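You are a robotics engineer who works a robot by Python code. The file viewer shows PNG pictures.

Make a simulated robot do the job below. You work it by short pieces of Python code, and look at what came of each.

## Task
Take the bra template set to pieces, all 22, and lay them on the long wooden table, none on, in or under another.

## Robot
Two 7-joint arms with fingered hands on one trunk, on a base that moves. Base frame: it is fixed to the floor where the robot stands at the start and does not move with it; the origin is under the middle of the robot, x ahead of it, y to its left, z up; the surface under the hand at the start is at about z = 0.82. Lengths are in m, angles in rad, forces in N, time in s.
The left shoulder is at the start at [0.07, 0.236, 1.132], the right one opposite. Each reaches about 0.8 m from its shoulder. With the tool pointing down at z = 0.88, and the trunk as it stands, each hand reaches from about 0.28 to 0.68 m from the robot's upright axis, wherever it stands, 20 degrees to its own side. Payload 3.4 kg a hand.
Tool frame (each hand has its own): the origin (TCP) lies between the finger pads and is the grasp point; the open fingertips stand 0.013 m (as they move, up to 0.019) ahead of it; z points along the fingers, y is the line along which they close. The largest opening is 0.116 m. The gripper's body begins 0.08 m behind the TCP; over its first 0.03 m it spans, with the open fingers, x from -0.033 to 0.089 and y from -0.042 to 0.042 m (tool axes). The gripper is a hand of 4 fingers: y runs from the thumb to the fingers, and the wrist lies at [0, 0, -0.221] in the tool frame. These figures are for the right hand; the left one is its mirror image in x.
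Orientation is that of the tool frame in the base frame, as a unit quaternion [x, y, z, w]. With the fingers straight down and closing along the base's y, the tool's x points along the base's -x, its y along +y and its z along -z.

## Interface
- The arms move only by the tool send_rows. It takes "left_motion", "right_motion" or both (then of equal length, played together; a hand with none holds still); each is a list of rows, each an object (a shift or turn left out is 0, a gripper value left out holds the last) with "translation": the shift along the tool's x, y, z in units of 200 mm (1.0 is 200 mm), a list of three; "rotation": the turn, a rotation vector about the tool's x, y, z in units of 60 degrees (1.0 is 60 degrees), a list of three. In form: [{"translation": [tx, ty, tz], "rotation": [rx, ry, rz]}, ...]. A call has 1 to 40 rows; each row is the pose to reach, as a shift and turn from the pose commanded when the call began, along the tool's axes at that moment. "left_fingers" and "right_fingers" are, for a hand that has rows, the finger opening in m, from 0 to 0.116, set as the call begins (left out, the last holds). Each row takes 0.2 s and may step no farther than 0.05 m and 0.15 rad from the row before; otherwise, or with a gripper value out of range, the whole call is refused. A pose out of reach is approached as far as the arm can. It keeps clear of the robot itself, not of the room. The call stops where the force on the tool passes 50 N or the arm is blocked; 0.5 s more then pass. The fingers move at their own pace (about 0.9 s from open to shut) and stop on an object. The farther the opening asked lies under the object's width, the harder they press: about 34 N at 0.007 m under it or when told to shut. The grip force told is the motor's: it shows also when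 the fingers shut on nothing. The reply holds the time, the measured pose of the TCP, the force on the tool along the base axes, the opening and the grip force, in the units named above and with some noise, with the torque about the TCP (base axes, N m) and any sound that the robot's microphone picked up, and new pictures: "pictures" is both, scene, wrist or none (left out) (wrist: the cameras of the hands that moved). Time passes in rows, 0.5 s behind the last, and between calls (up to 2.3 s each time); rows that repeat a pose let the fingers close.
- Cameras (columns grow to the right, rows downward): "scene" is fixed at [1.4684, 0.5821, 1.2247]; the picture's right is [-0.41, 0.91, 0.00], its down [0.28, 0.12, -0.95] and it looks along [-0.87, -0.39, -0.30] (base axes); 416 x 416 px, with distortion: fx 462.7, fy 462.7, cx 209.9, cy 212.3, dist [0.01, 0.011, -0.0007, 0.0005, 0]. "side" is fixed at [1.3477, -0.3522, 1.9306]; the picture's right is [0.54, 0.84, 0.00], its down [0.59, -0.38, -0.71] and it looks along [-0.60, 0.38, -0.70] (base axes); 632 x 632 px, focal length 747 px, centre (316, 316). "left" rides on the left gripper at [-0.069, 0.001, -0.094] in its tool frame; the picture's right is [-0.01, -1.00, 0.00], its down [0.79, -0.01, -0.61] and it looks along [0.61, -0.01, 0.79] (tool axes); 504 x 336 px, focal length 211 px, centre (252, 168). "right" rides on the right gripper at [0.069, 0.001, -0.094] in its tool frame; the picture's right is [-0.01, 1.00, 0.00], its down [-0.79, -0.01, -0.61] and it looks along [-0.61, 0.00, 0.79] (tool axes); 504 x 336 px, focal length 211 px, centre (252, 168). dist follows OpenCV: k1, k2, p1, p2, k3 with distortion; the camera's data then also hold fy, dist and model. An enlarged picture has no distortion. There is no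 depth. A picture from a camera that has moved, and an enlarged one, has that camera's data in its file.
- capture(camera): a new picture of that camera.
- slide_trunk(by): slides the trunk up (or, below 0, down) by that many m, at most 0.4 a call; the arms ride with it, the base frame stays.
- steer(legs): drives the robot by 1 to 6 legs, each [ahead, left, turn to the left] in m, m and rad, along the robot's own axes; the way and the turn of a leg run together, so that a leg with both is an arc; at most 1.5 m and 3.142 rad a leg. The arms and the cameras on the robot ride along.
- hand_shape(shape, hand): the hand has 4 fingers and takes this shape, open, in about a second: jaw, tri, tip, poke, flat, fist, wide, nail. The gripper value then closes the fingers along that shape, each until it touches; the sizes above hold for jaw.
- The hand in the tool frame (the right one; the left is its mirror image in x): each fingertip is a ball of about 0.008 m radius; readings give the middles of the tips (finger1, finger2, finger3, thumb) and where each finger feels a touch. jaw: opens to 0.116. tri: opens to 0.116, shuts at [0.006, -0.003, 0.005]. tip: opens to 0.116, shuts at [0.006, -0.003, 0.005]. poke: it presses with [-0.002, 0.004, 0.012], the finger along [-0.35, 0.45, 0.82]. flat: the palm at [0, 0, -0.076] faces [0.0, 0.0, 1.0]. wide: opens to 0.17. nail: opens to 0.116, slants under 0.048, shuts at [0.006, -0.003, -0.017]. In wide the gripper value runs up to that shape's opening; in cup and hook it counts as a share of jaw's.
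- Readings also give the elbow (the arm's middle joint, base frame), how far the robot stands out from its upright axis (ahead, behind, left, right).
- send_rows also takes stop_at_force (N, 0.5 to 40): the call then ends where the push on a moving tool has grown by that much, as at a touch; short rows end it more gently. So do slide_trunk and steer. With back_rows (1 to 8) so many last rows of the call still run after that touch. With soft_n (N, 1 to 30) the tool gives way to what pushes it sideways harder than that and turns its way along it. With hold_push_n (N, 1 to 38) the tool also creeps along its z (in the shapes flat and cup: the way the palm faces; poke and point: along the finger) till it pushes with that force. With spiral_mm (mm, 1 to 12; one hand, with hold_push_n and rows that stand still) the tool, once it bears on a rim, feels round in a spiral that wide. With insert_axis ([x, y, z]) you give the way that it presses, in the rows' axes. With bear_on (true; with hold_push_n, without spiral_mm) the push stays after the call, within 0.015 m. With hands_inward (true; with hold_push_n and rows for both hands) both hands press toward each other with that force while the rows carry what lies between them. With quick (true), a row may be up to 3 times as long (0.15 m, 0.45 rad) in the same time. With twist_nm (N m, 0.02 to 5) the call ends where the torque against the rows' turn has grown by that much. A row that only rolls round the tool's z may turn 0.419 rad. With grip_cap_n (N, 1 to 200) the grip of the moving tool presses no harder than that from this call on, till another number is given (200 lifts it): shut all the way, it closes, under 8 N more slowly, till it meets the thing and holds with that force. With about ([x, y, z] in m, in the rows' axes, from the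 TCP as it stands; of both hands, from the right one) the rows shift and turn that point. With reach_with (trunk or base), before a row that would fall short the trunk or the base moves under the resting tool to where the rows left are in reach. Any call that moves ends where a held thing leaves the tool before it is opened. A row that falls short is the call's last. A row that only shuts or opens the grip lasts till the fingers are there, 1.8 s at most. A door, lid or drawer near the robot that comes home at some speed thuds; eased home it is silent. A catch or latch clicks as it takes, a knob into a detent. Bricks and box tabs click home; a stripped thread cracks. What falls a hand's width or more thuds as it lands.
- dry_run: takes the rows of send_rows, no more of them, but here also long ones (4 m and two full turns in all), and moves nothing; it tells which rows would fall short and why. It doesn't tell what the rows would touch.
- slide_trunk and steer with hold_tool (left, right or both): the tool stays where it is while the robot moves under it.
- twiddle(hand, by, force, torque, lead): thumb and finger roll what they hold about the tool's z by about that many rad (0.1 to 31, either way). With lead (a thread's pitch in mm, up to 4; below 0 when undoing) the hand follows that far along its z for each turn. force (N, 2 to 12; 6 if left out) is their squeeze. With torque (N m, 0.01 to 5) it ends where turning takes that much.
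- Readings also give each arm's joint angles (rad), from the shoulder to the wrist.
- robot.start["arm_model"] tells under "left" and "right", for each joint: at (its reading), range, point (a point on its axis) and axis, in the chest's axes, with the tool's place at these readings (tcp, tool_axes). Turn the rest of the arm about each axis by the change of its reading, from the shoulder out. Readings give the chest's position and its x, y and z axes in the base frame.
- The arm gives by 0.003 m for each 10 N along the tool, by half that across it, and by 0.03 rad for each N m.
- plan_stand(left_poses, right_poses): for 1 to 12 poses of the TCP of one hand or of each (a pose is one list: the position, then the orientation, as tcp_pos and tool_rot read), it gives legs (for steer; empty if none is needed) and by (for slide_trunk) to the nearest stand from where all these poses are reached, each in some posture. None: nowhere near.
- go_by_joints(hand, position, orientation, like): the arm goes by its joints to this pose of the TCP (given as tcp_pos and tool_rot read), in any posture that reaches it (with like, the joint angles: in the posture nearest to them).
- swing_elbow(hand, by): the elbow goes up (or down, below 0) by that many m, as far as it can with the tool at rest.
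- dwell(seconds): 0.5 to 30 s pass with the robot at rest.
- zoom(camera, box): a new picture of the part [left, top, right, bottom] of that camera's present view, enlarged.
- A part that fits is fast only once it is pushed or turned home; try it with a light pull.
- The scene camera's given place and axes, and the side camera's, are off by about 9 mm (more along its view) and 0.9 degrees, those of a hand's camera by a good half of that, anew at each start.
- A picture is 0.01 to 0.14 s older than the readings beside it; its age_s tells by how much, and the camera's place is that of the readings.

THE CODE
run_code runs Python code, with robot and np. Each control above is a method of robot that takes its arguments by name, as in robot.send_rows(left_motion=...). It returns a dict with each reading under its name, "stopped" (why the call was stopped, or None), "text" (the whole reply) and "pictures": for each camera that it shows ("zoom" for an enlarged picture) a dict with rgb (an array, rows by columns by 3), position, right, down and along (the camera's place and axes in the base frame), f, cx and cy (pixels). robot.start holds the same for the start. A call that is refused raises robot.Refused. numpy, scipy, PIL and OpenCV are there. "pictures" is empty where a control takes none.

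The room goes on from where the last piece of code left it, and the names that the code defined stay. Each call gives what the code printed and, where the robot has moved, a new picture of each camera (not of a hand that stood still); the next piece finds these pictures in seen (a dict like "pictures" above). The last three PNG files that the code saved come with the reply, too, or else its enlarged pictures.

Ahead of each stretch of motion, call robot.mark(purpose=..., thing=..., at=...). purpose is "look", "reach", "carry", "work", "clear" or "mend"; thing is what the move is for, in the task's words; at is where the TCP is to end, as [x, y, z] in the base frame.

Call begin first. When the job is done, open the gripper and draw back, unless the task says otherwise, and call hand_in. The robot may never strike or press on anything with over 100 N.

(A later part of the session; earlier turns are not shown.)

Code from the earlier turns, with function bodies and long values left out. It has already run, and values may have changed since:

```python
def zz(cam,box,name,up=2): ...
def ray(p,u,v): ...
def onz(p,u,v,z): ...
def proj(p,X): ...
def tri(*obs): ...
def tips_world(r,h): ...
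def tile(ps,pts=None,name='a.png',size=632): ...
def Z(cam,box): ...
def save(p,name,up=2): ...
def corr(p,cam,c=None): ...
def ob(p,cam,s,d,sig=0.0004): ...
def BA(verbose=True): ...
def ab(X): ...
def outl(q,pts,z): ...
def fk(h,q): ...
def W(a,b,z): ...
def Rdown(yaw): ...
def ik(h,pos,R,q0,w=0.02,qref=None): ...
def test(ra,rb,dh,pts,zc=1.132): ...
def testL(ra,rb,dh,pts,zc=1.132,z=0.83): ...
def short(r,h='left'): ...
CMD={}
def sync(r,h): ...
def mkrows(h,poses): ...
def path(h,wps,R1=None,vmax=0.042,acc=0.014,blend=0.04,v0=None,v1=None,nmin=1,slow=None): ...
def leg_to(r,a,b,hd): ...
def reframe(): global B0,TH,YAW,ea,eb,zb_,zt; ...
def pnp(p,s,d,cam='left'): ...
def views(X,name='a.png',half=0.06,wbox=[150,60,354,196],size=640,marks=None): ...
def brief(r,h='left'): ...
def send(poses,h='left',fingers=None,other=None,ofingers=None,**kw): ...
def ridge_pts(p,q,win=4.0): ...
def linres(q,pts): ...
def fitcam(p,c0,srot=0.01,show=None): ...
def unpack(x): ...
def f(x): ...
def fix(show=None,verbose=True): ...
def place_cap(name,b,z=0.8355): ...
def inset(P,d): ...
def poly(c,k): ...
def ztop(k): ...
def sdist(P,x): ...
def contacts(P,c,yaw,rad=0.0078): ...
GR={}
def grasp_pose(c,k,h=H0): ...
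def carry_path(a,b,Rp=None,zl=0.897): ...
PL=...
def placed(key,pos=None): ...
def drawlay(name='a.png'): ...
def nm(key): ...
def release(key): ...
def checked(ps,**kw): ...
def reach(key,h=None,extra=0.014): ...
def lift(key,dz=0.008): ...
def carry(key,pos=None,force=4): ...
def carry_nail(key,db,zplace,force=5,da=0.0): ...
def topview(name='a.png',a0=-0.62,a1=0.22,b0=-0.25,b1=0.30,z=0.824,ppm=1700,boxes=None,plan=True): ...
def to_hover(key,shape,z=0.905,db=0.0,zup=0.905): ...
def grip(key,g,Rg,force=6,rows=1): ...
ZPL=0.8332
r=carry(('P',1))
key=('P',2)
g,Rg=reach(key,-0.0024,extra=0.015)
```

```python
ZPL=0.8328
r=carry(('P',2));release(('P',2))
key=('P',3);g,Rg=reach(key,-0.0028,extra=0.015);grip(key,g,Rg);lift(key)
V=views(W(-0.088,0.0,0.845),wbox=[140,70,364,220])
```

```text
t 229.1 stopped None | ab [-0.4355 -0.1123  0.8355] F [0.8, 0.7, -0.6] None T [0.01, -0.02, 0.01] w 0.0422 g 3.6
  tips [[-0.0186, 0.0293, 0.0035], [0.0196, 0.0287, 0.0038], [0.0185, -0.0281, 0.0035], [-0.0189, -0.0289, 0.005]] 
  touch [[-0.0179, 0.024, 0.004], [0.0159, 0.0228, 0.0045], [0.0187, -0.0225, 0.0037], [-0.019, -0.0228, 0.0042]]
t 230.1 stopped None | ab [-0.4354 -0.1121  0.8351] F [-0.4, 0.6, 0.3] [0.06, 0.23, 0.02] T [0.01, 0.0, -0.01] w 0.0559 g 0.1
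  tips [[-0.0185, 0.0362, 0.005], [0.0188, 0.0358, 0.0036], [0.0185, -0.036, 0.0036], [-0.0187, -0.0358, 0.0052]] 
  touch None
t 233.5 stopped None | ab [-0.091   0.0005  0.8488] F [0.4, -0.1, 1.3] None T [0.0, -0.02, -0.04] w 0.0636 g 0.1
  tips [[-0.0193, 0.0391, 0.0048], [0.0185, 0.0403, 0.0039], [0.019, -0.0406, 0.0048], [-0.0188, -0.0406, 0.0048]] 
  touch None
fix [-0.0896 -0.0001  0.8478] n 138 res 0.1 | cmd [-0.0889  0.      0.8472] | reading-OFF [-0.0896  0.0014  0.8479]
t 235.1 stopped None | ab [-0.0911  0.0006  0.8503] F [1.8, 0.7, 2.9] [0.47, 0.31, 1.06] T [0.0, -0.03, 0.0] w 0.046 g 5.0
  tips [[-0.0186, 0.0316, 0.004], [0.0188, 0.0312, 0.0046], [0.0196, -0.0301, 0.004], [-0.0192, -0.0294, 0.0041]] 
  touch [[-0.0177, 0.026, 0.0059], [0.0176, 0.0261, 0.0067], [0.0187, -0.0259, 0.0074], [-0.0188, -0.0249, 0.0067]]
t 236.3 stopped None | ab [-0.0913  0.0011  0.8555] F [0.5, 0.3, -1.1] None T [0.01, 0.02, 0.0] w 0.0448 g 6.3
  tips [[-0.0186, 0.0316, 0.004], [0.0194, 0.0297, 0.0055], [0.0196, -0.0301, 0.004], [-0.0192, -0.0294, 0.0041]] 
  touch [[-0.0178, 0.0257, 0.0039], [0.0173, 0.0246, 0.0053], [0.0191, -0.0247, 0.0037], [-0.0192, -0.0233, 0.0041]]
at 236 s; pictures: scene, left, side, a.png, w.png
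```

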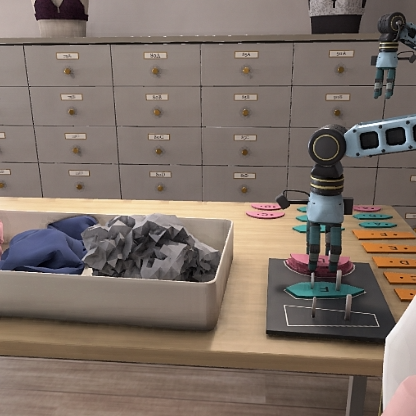

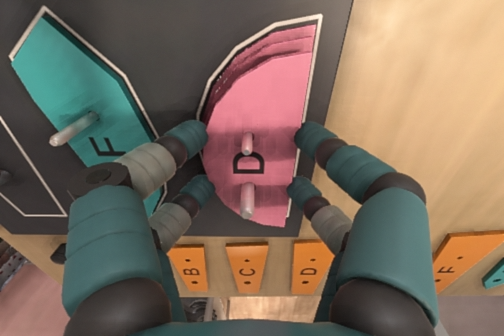

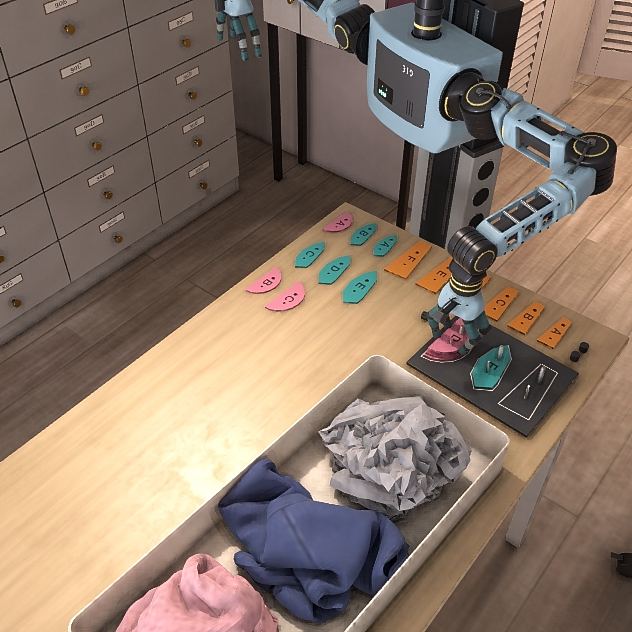

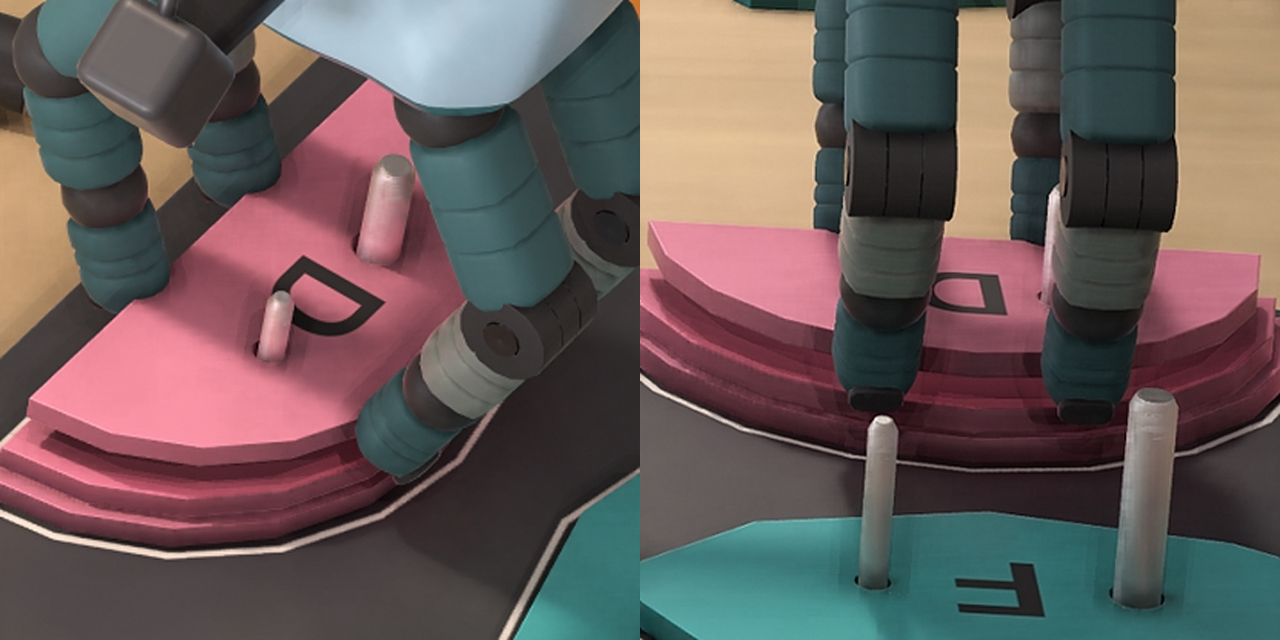

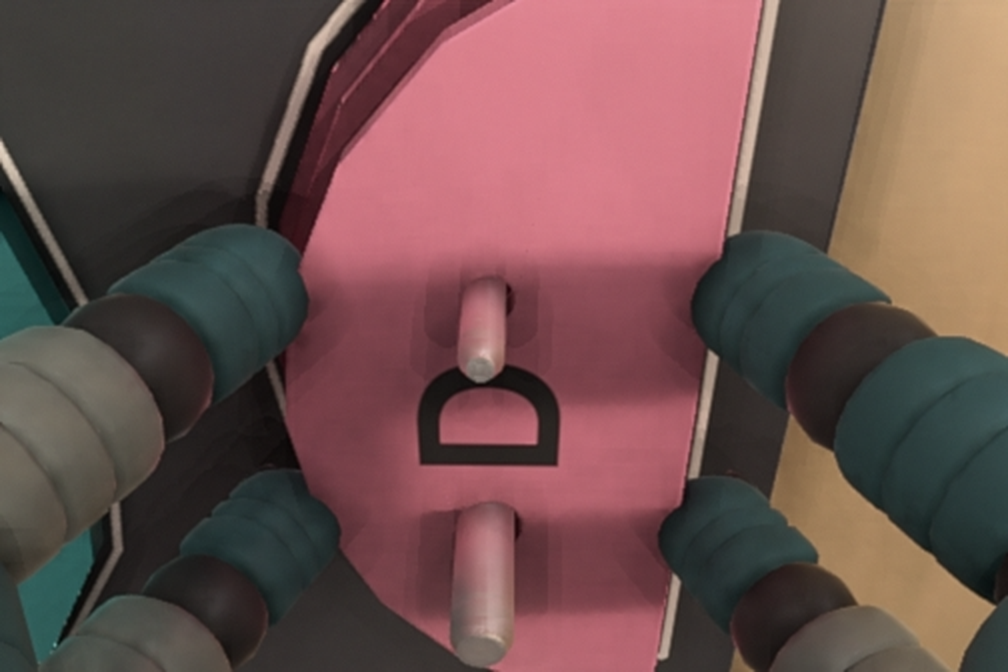

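```python
ZPL=0.8322
r=carry(('P',3));release(('P',3))
GR['P',4]['c'][0]+=0.001
key=('P',4);g,Rg=reach(key,-0.0025,extra=0.012)
X=fix()[0]
robot.mark(purpose='carry',thing=nm(key),at=W(*PL[key],ZPL).tolist())
r=send([(g+[0,0,-0.0005],Rg)]*6,fingers=0.0,grip_cap_n=8);brief(r)
X=fix()[0]
V=views(W(-0.088,0.0,0.845),wbox=[140,70,364,220])
```

```text
t 239.9 stopped None | ab [-0.3624 -0.1195  0.8341] F [0.1, -0.1, -1.3] None T [-0.02, 0.03, -0.01] w 0.0452 g 4.2
  tips [[-0.019, 0.0308, 0.0049], [0.0183, 0.0306, 0.005], [0.0196, -0.0301, 0.004], [-0.0192, -0.0294, 0.0041]] 
  touch [[-0.018, 0.0261, 0.0049], [0.0177, 0.0252, 0.0053], [0.019, -0.0242, 0.004], [-0.0196, -0.0234, 0.004]]
t 241.0 stopped None | ab [-0.3626 -0.1197  0.8341] F [0.1, -0.6, 0.2] [0.16, -0.31, -0.08] T [-0.02, -0.02, 0.01] w 0.0599 g 0.1
  tips [[-0.0187, 0.038, 0.0046], [0.0187, 0.039, 0.006], [0.019, -0.038, 0.003], [-0.0188, -0.0383, 0.005]] 
  touch None
t 244.1 stopped None | ab [-0.0908  0.001   0.8447] F [-0.4, 0.2, 1.6] None T [0.0, -0.02, 0.01] w 0.0653 g 0.1
  tips [[-0.0181, 0.0412, 0.0052], [0.0187, 0.0415, 0.005], [0.0194, -0.0407, 0.0041], [-0.019, -0.0408, 0.0043]] 
  touch [None, [0.019, 0.0455, 0.0122], None, None]
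fix [-0.0892  0.0005  0.843 ] n 124 res 0.1 | cmd [-0.0878 -0.      0.8426] | reading-OFF [-0.0894  0.0019  0.8438]
t 246.3 stopped None | ab [-0.0905  0.0013  0.8458] F [0.7, 1.4, 2.3] [0.34, -0.23, 3.05] T [0.01, 0.0, 0.01] w 0.0494 g 5.0
  tips [[-0.0184, 0.0334, 0.0044], [0.0191, 0.0329, 0.0046], [0.0178, -0.0318, 0.0055], [-0.0189, -0.0319, 0.0036]] 
  touch [[-0.0171, 0.0291, 0.0062], [0.0171, 0.0282, 0.0082], [0.0191, -0.0268, 0.0074], [-0.0196, -0.0267, 0.0056]]
fix [-0.0895  0.0005  0.8438] n 117 res 0.1 | cmd [-0.0878 -0.      0.8421] | reading-OFF [-0.0891  0.0022  0.8449]
at 246 s; pictures: scene, left, side, a.png, w.png
```

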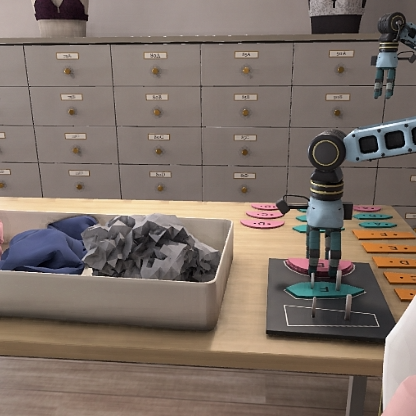

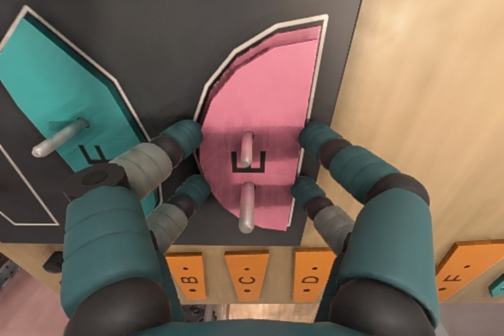

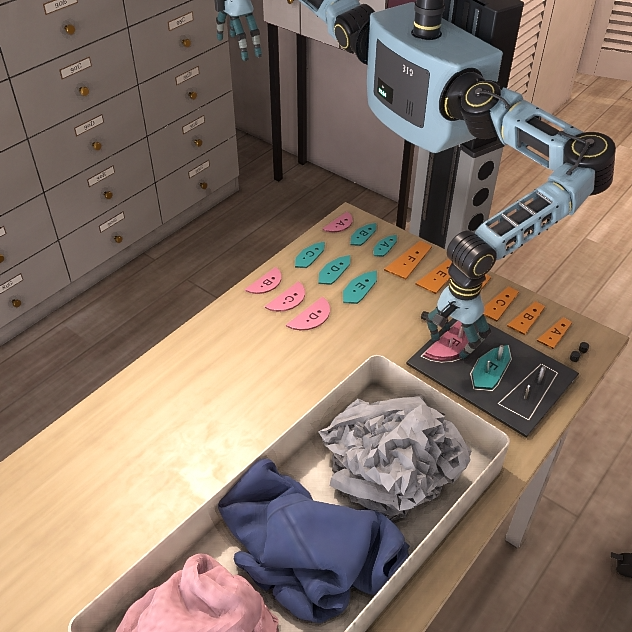

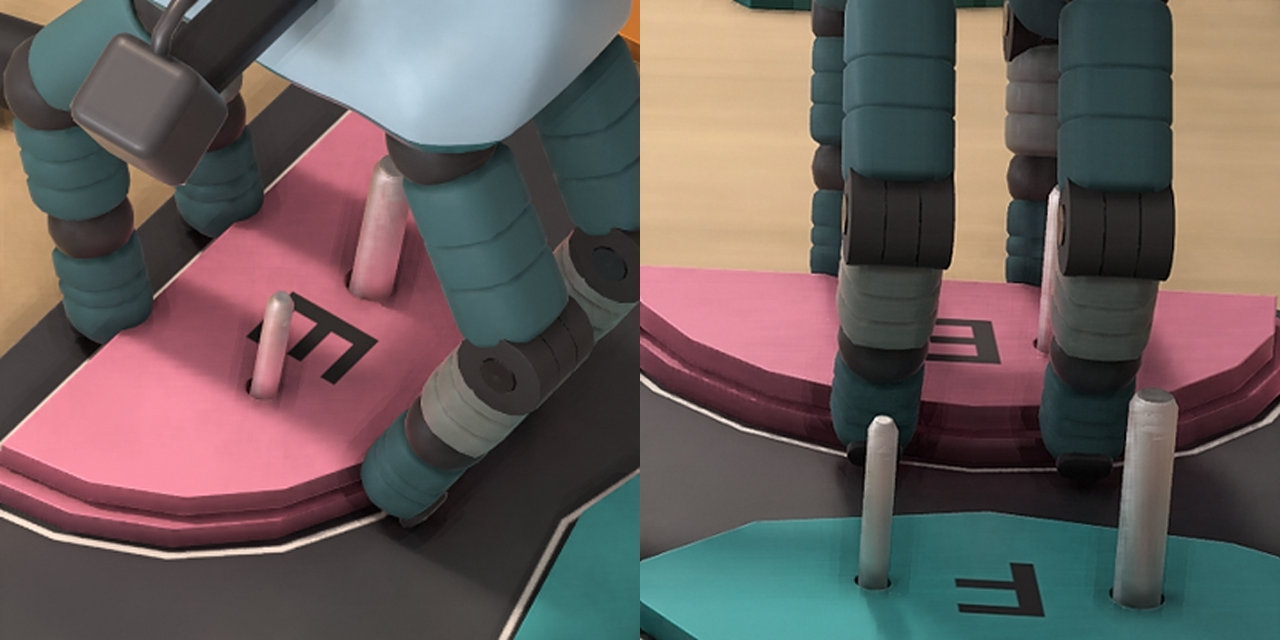

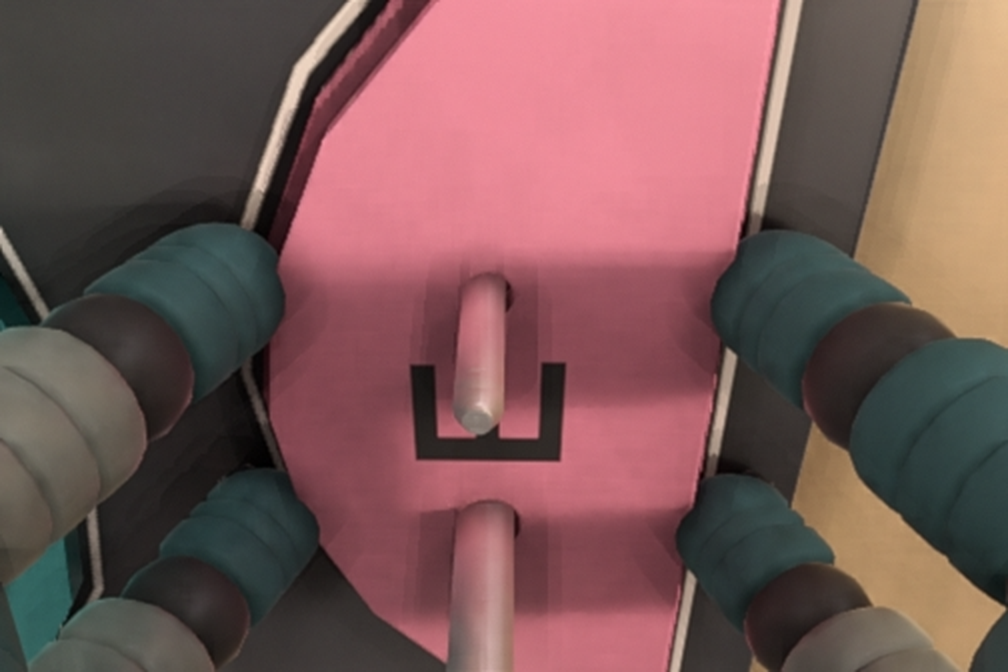

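```python
g0,Rg=CMD['left']
r=send([(g0+[0,0,z],Rg) for z in (0.0015,0.0035,0.0065,0.010)],grip_cap_n=6);brief(r)
V=views(W(-0.088,0.0,0.845),wbox=[140,70,364,220])
```

```text
t 247.5 stopped None | ab [-0.091  -0.0002  0.8538] F [-0.4, 0.8, -0.5] None T [0.01, 0.04, 0.03] w 0.0482 g 6.0
  tips [[-0.0188, 0.0335, 0.0058], [0.0191, 0.0329, 0.0046], [0.0187, -0.0309, 0.0056], [-0.019, -0.0307, 0.0036]] 
  touch [[-0.0179, 0.028, 0.0037], [0.0179, 0.0266, 0.0052], [0.0187, -0.0264, 0.0042], [-0.0192, -0.0265, 0.0041]]
at 248 s; pictures: scene, left, side, a.png, w.png
```

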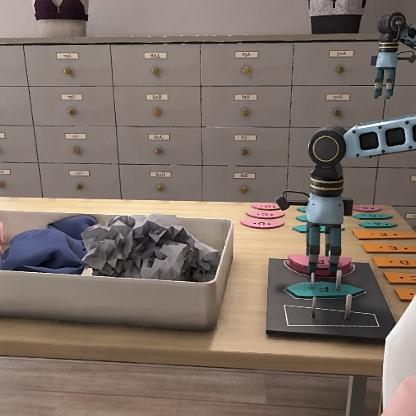

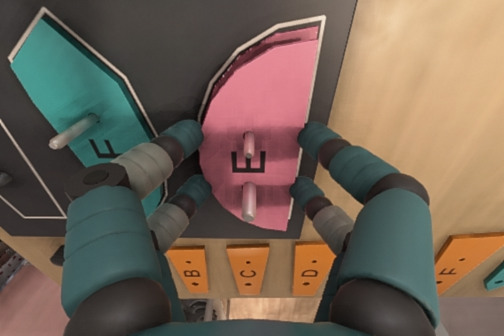

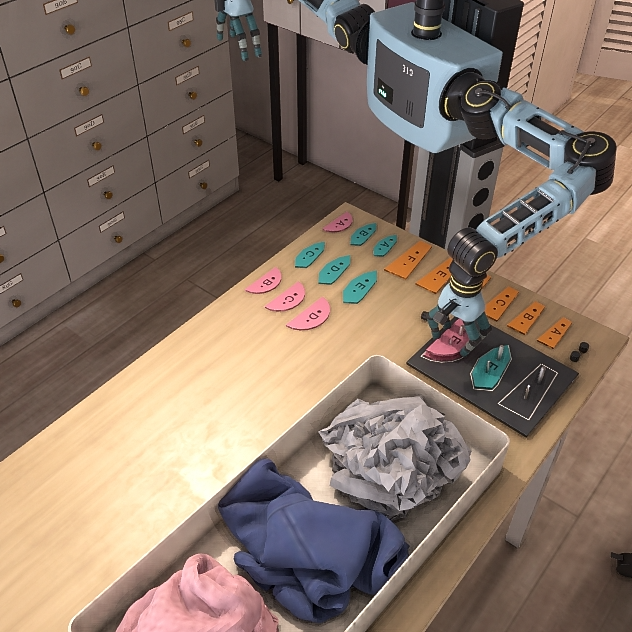

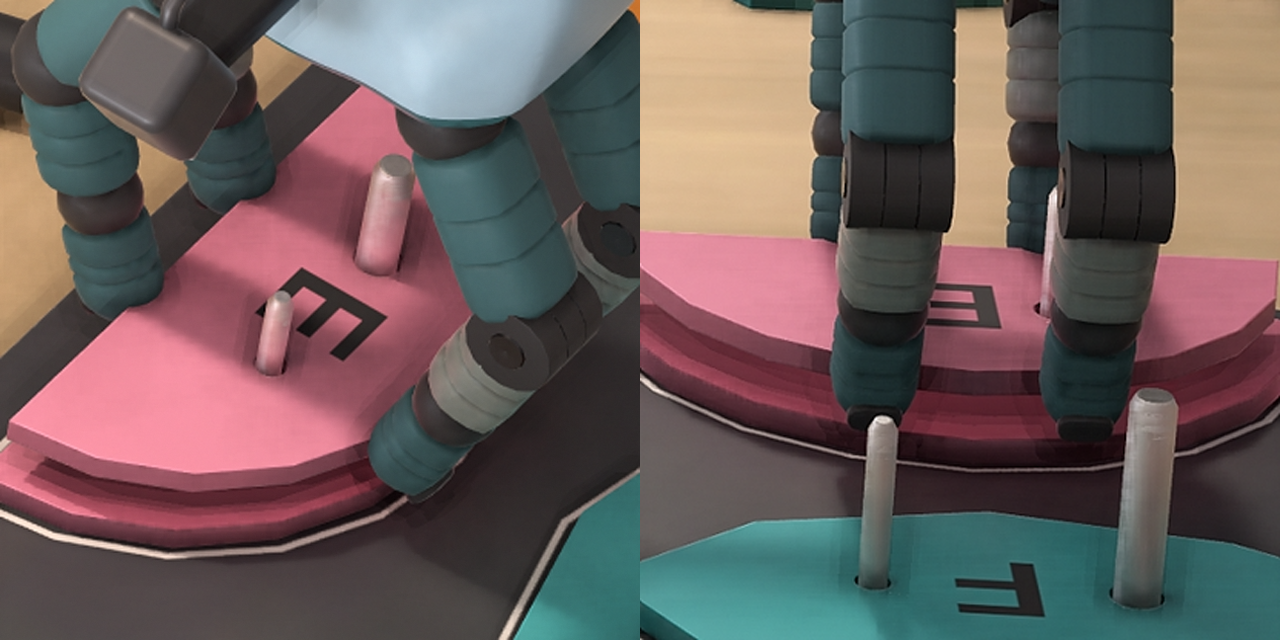

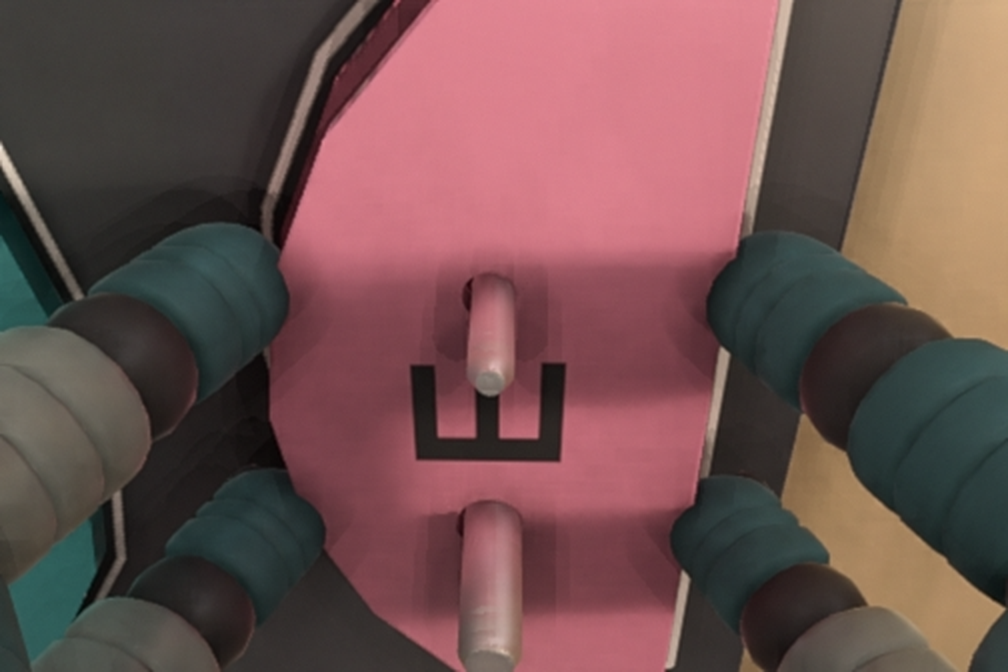

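```python
r=carry(('P',4));release(('P',4))
key=('P',5);g,Rg=to_hover(key,'nail',z=0.897,zup=0.902)
topview()
qq=corr(seen['side'],'side')
c13=Z('side',[330,320,435,425]);c14=Z('scene',[190,195,260,265]);tile([c13,c14],None,'b.png',632)
```

```text
t 250.9 stopped None | ab [-0.2824 -0.1242  0.8335] F [0.5, -1.1, 1.5] None T [-0.03, -0.03, -0.03] w 0.0489 g 3.8
  tips [[-0.0188, 0.0335, 0.0058], [0.0191, 0.0329, 0.0046], [0.0189, -0.0313, 0.0038], [-0.0187, -0.0328, 0.0039]] 
  touch [[-0.0176, 0.0282, 0.0049], [0.018, 0.0299, 0.0067], [0.0194, -0.0258, 0.0047], [-0.0189, -0.026, 0.0032]]
t 252.0 stopped None | ab [-0.282 -0.124  0.833] F [0.1, 0.2, -0.3] [-0.2, -0.36, 0.73] T [-0.02, -0.01, 0.0] w 0.0648 g 0.0
  tips [[-0.0191, 0.0401, 0.005], [0.0189, 0.0419, 0.0053], [0.0187, -0.0404, 0.0038], [-0.0185, -0.0402, 0.0036]] 
  touch None
t 254.4 stopped None | ab [-0.0919  0.0016  0.8985] F [0.3, -0.3, -0.5] None T [-0.01, -0.01, 0.02] w 0.0644 g 0.1
  tips [[-0.0193, 0.0415, 0.0046], [0.0187, 0.0406, 0.0051], [0.0187, -0.0404, 0.0038], [-0.0185, -0.0402, 0.0036]] 
  touch None
fix [-0.0903  0.0004  0.8967] n 191 res 0.1 | cmd [-0.0887  0.      0.897 ] | reading-OFF [-0.0906  0.0023  0.8975]
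at 255 s; pictures: scene, left, side, a.png, b.png
```

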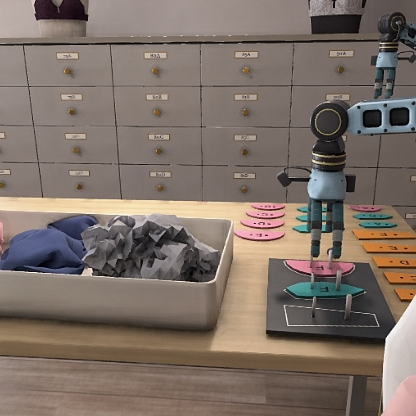

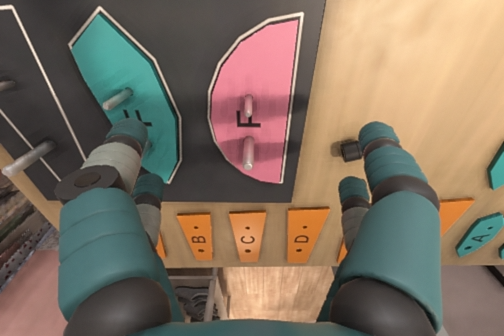

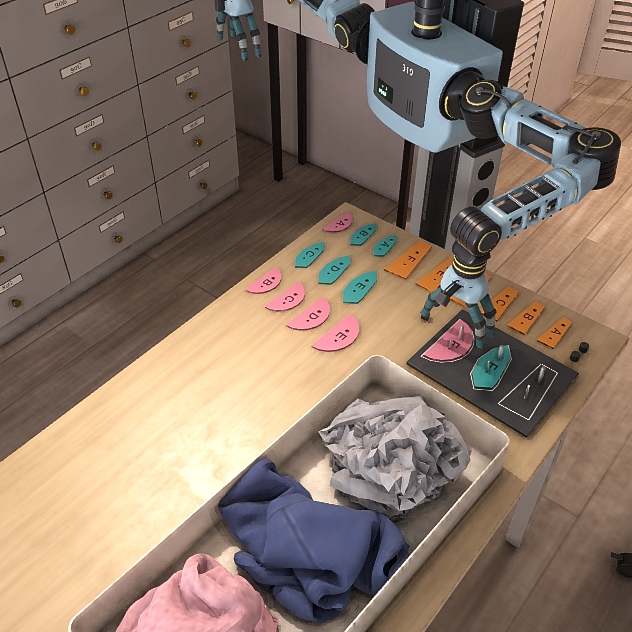

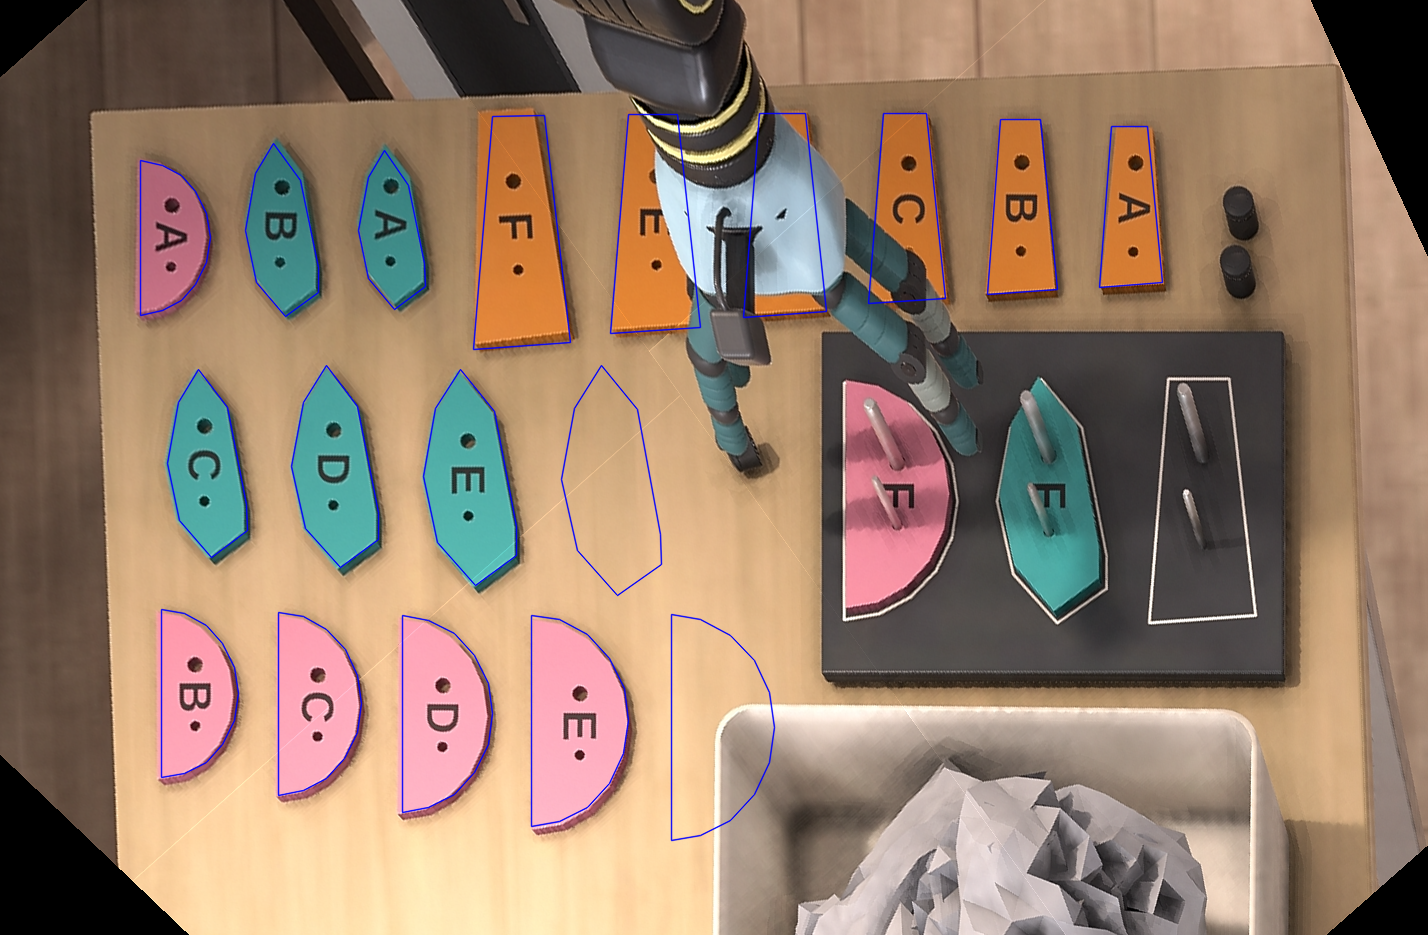

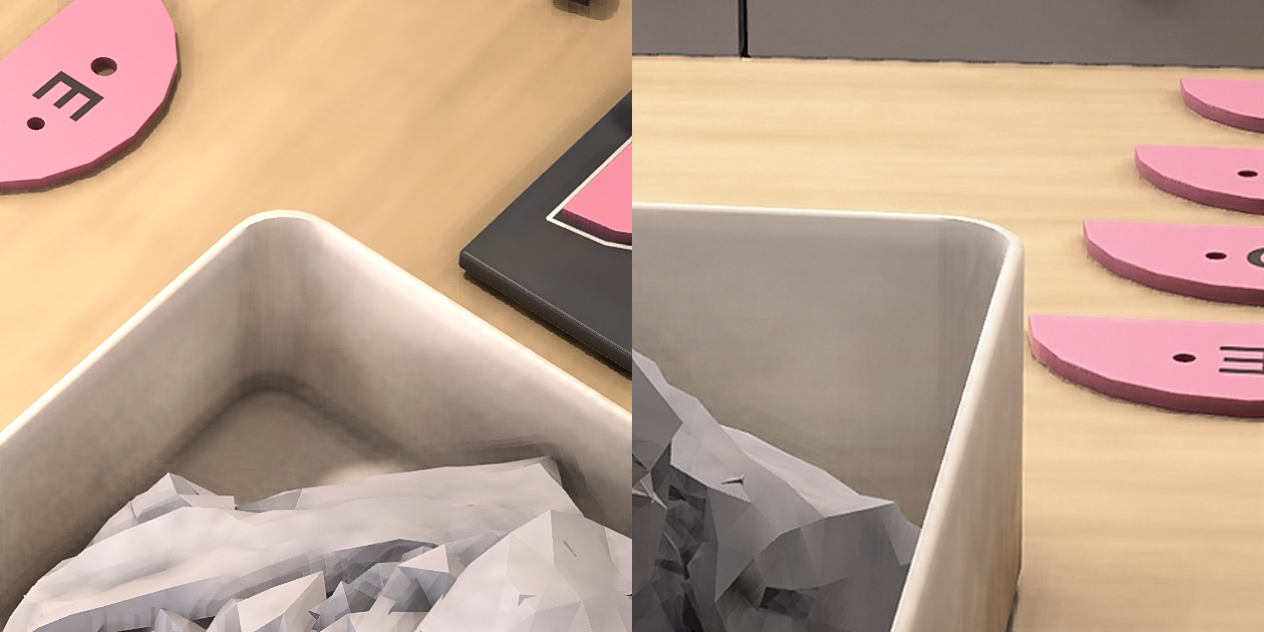

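```python
qa,qb=corr(c13,'side'),corr(c14,'scene');k=416/632
for z in (0.89,0.90,0.91,0.92):
    print(z,'near rim',ab(onz(qa,235,226,z))[:2],ab(onz(qa,0,430,z))[:2],ab(onz(qb,310*k,214*k,z))[:2],'| left rim',ab(onz(qa,325,220,z))[:2],ab(onz(qb,390*k,245*k,z))[:2])
g5=GR[key]
Rg=CMD['left'][1]
tgF=W(-0.0887,0.0,0.836)
ps=path('left',[W(-0.0887,0,0.875),tgF],vmax=0.011,acc=0.005,v1=0.003,blend=0.01);print(len(ps))
r=send(ps,fingers=0.063);brief(r)
X=fix()[0]
V=views(W(-0.088,0.0,0.845),wbox=[60,20,444,276],half=0.075)
```

```text
0.89 near rim [-0.1656 -0.1851] [-0.1673 -0.2961] [-0.1991 -0.1993] | left rim [-0.1461 -0.1645] [-0.1789 -0.1781]
0.9 near rim [-0.1604 -0.1926] [-0.1621 -0.3025] [-0.1704 -0.1963] | left rim [-0.1411 -0.1722] [-0.1508 -0.1757]
0.91 near rim [-0.1552 -0.2   ] [-0.1569 -0.3089] [-0.1418 -0.1933] | left rim [-0.1361 -0.1798] [-0.1228 -0.1733]
0.92 near rim [-0.15   -0.2075] [-0.1518 -0.3153] [-0.1132 -0.1903] | left rim [-0.1311 -0.1875] [-0.0948 -0.1709]
7
t 257.3 stopped None | ab [-0.0903 -0.0001  0.8405] F [-0.3, -0.7, 4.9] None T [0.12, 0.06, 0.05] w 0.0663 g 3.6
  tips [[-0.0202, 0.0345, 0.0], [0.0193, 0.0365, 0.0013], [0.0195, -0.0369, 0.0014], [-0.0187, -0.0366, -0.001]] 
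  touch [None, [0.0194, 0.0395, 0.0106], [0.0193, -0.0404, 0.0098], None]
fix [-0.0888 -0.0005  0.8392] n 114 res 0.11 | cmd [-0.0887  0.      0.836 ] | reading-OFF [-0.0889  0.0008  0.8396]
at 257 s; pictures: scene, left, side, a.png, w.png
```

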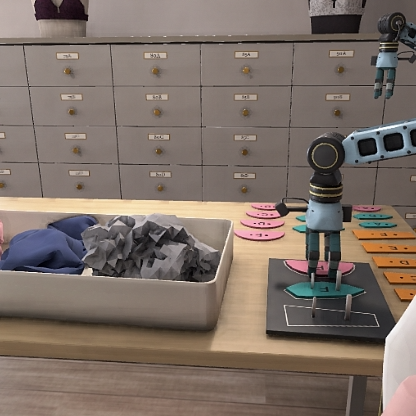

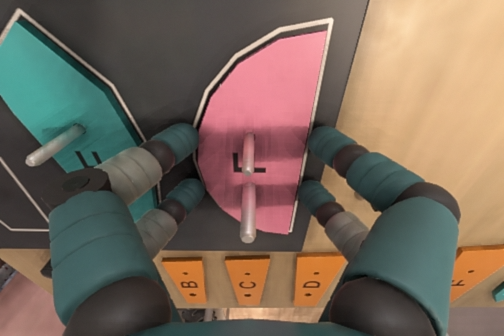

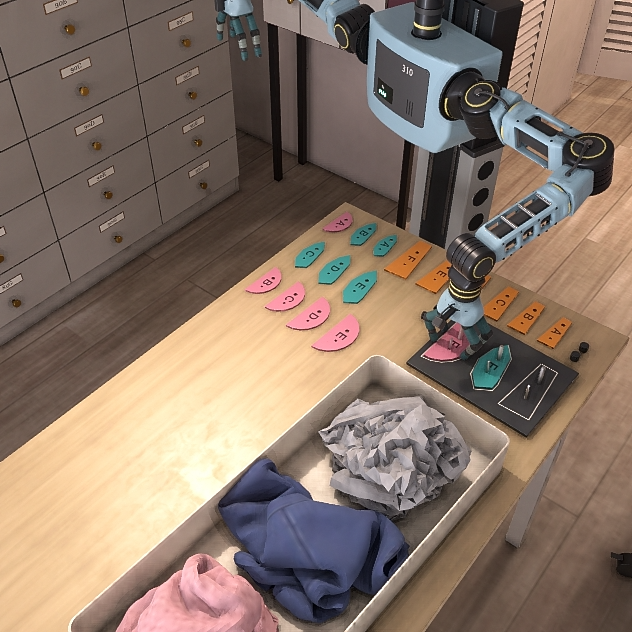

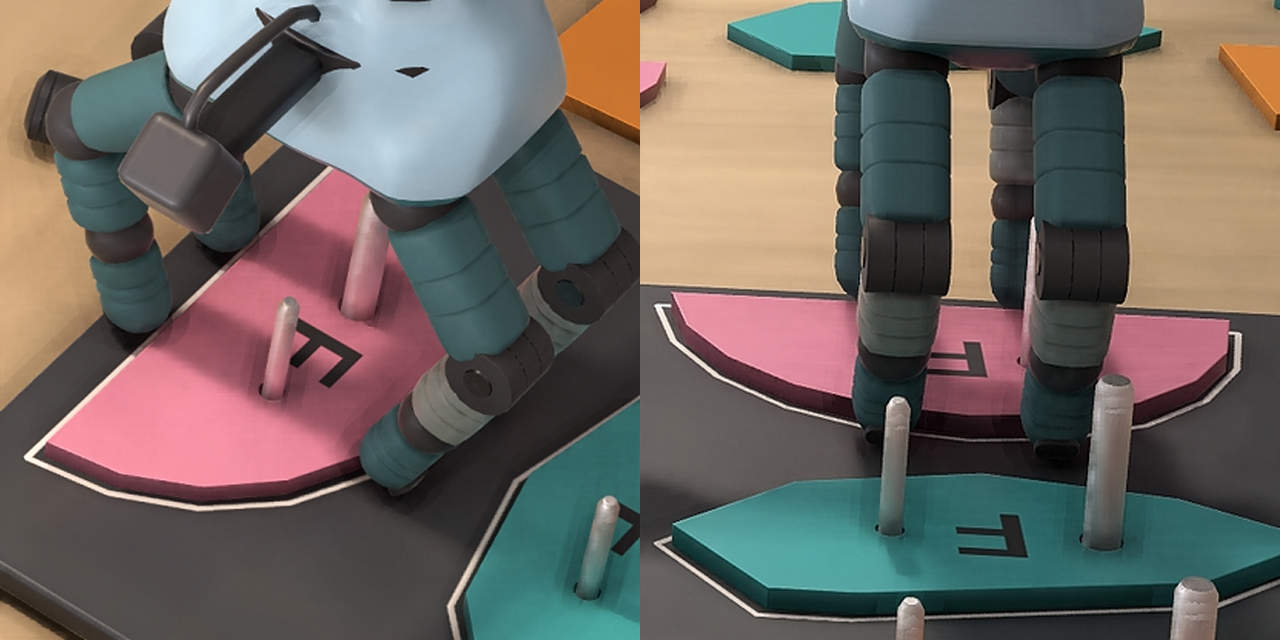

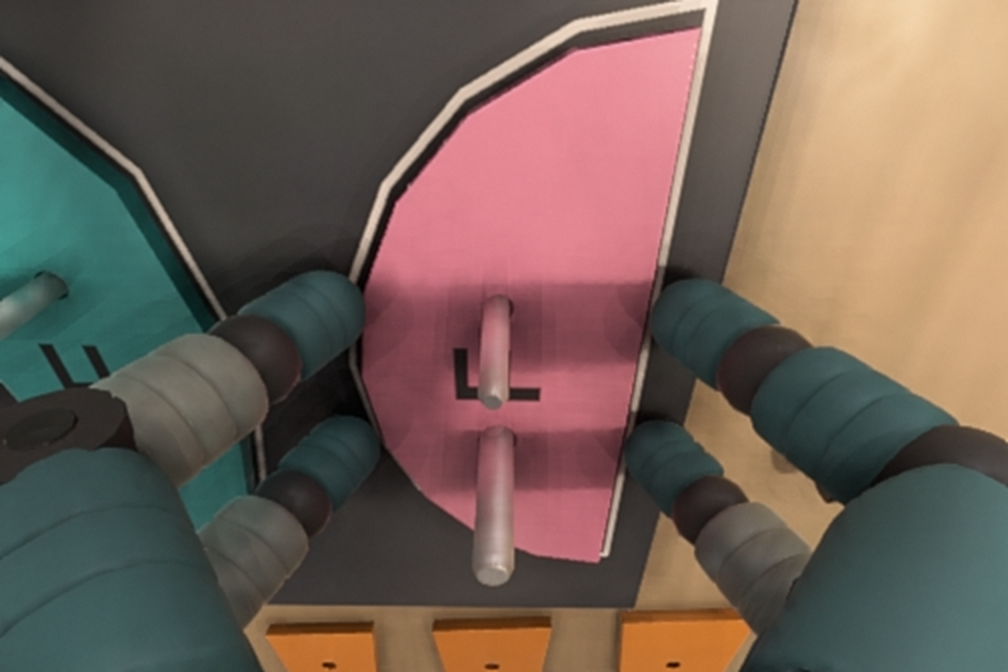

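```python
ps=[(W(-0.0887,0,z),Rg) for z in (0.840,0.840,0.8395,0.838,0.836)]
r=send(ps,fingers=0.056,grip_cap_n=5);brief(r)
X=fix()[0]
V=views(W(-0.088,0.0,0.845),wbox=[60,20,444,276],half=0.075)
```

```text
t 259.1 stopped None | ab [-0.0899  0.0001  0.8379] F [-0.2, 0.6, 0.0] None T [0.01, 0.04, -0.01] w 0.0604 g 4.6
  tips [[-0.0192, 0.0364, -0.0058], [0.0191, 0.0363, -0.0053], [0.0191, -0.0356, -0.0046], [-0.0197, -0.0364, -0.0069]] 
  touch None
fix [-0.0876 -0.0003  0.8363] n 97 res 0.11 | cmd [-0.0887  0.      0.836 ] | reading-OFF [-0.0885  0.001   0.837 ]
at 259 s; pictures: scene, left, side, a.png, w.png
```

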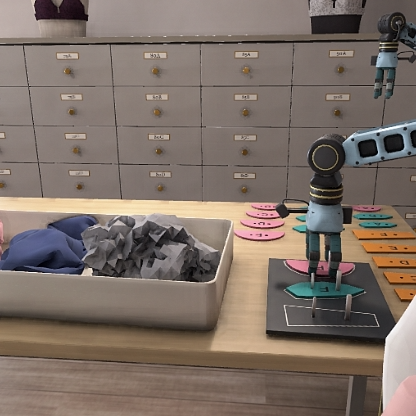

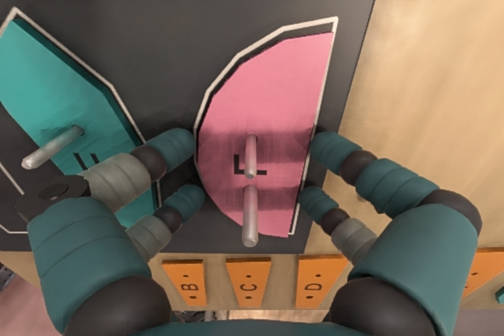

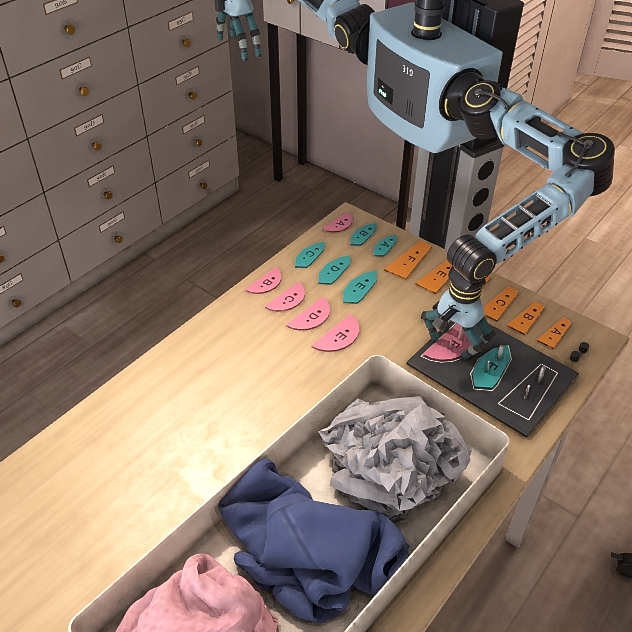

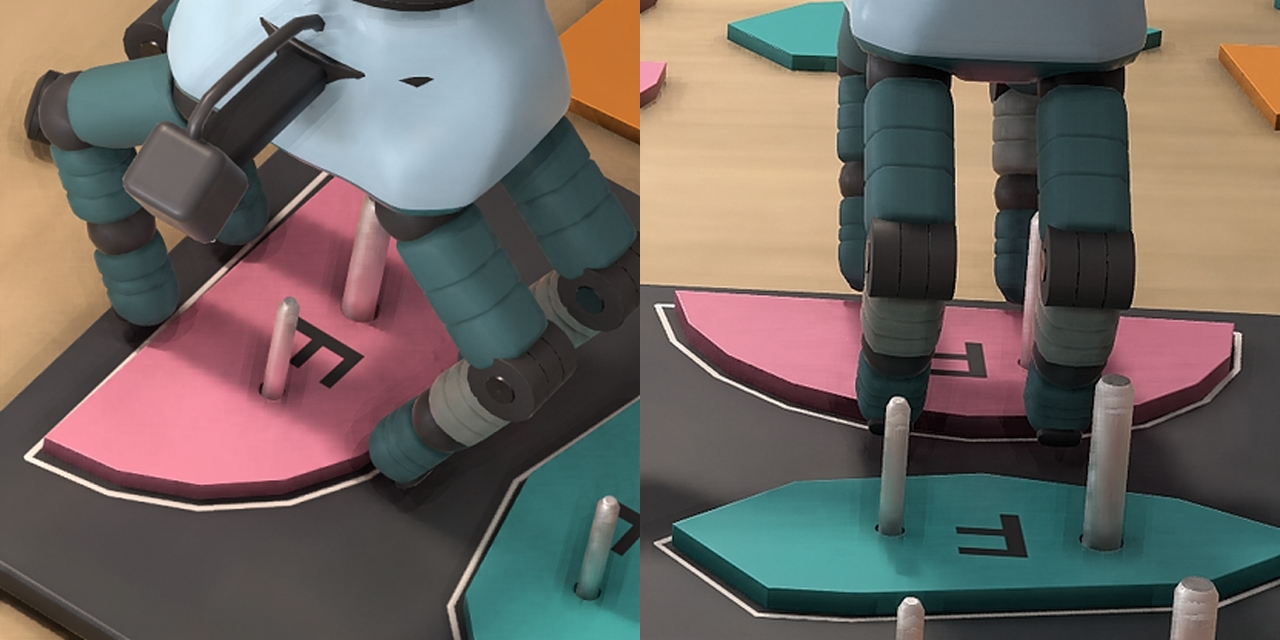

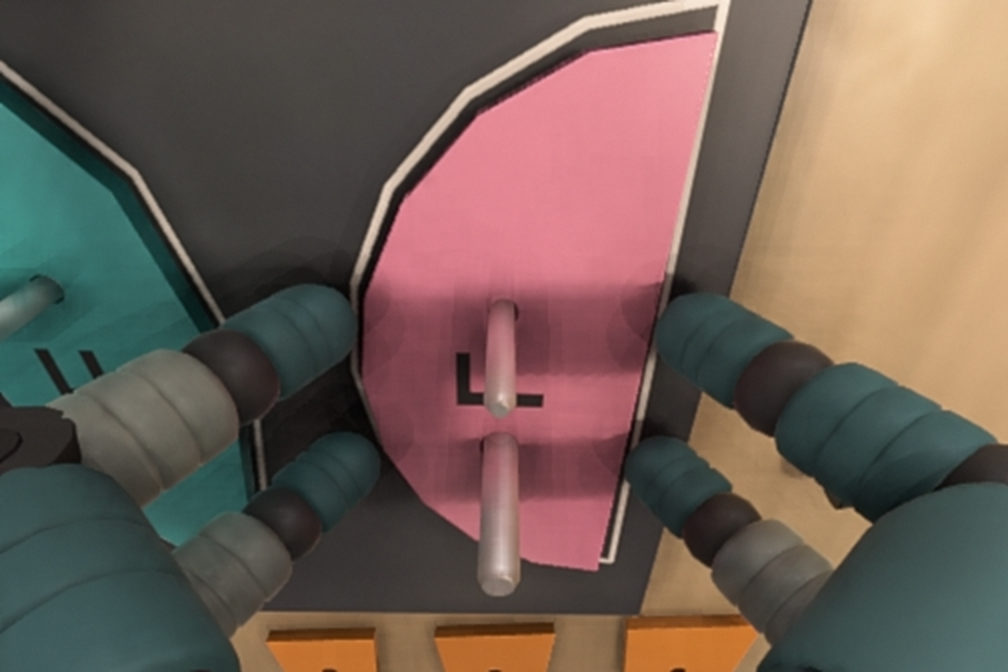

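```python
CMD['left']=(W(-0.0882,0,0.836),Rg)
robot.mark(purpose='carry',thing=nm(key),at=W(*PL[key],0.82).tolist())
ps=[(W(-0.0887,0,z),Rg) for z in (0.834,0.832,0.8305,0.830,0.830)]
r=send(ps,hold_push_n=5);brief(r)
X=fix()[0];CMD['left']=(X,Rg)
r=send([CMD['left']]*6,fingers=0.0,hold_push_n=5,grip_cap_n=6);brief(r)
X=fix()[0]
V=views(W(-0.088,0.0,0.845),wbox=[100,40,404,243],half=0.06)
```

```text
t 260.7 stopped None | ab [-0.0914  0.0014  0.8317] F [0.5, -0.4, 1.9] None T [-0.06, 0.03, 0.01] w 0.0554 g 0.1
  tips [[-0.0194, 0.0343, -0.009], [0.0191, 0.0337, -0.0089], [0.019, -0.0353, -0.0088], [-0.0182, -0.0358, -0.0094]] 
  touch [None, [0.0176, 0.0289, -0.005], None, [-0.0176, -0.0345, -0.0013]]
fix [-0.0886 -0.0001  0.83  ] n 86 res 0.11 | cmd [-0.0887  0.      0.8308] | reading-OFF [-0.09    0.0023  0.8308]
t 262.7 stopped None | ab [-0.0893 -0.0005  0.8325] F [2.1, 1.2, 4.3] [1.19, 0.14, 5.69] T [-0.06, -0.03, 0.01] w 0.0511 g 6.4
  tips [[-0.0188, 0.0287, -0.0121], [0.0197, 0.028, -0.0113], [0.0187, -0.0291, -0.0119], [-0.0186, -0.029, -0.012]] 
  touch [[-0.015, 0.0295, -0.0031], [0.0154, 0.0292, -0.0034], [0.0147, -0.0279, -0.0036], [-0.0157, -0.0284, -0.0034]]
fix [-0.089   0.0002  0.8306] n 83 res 0.1 | cmd [-0.0886 -0.0001  0.83  ] | reading-OFF [-0.0879  0.0004  0.8316]
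at 263 s; pictures: scene, left, side, a.png, w.png
```

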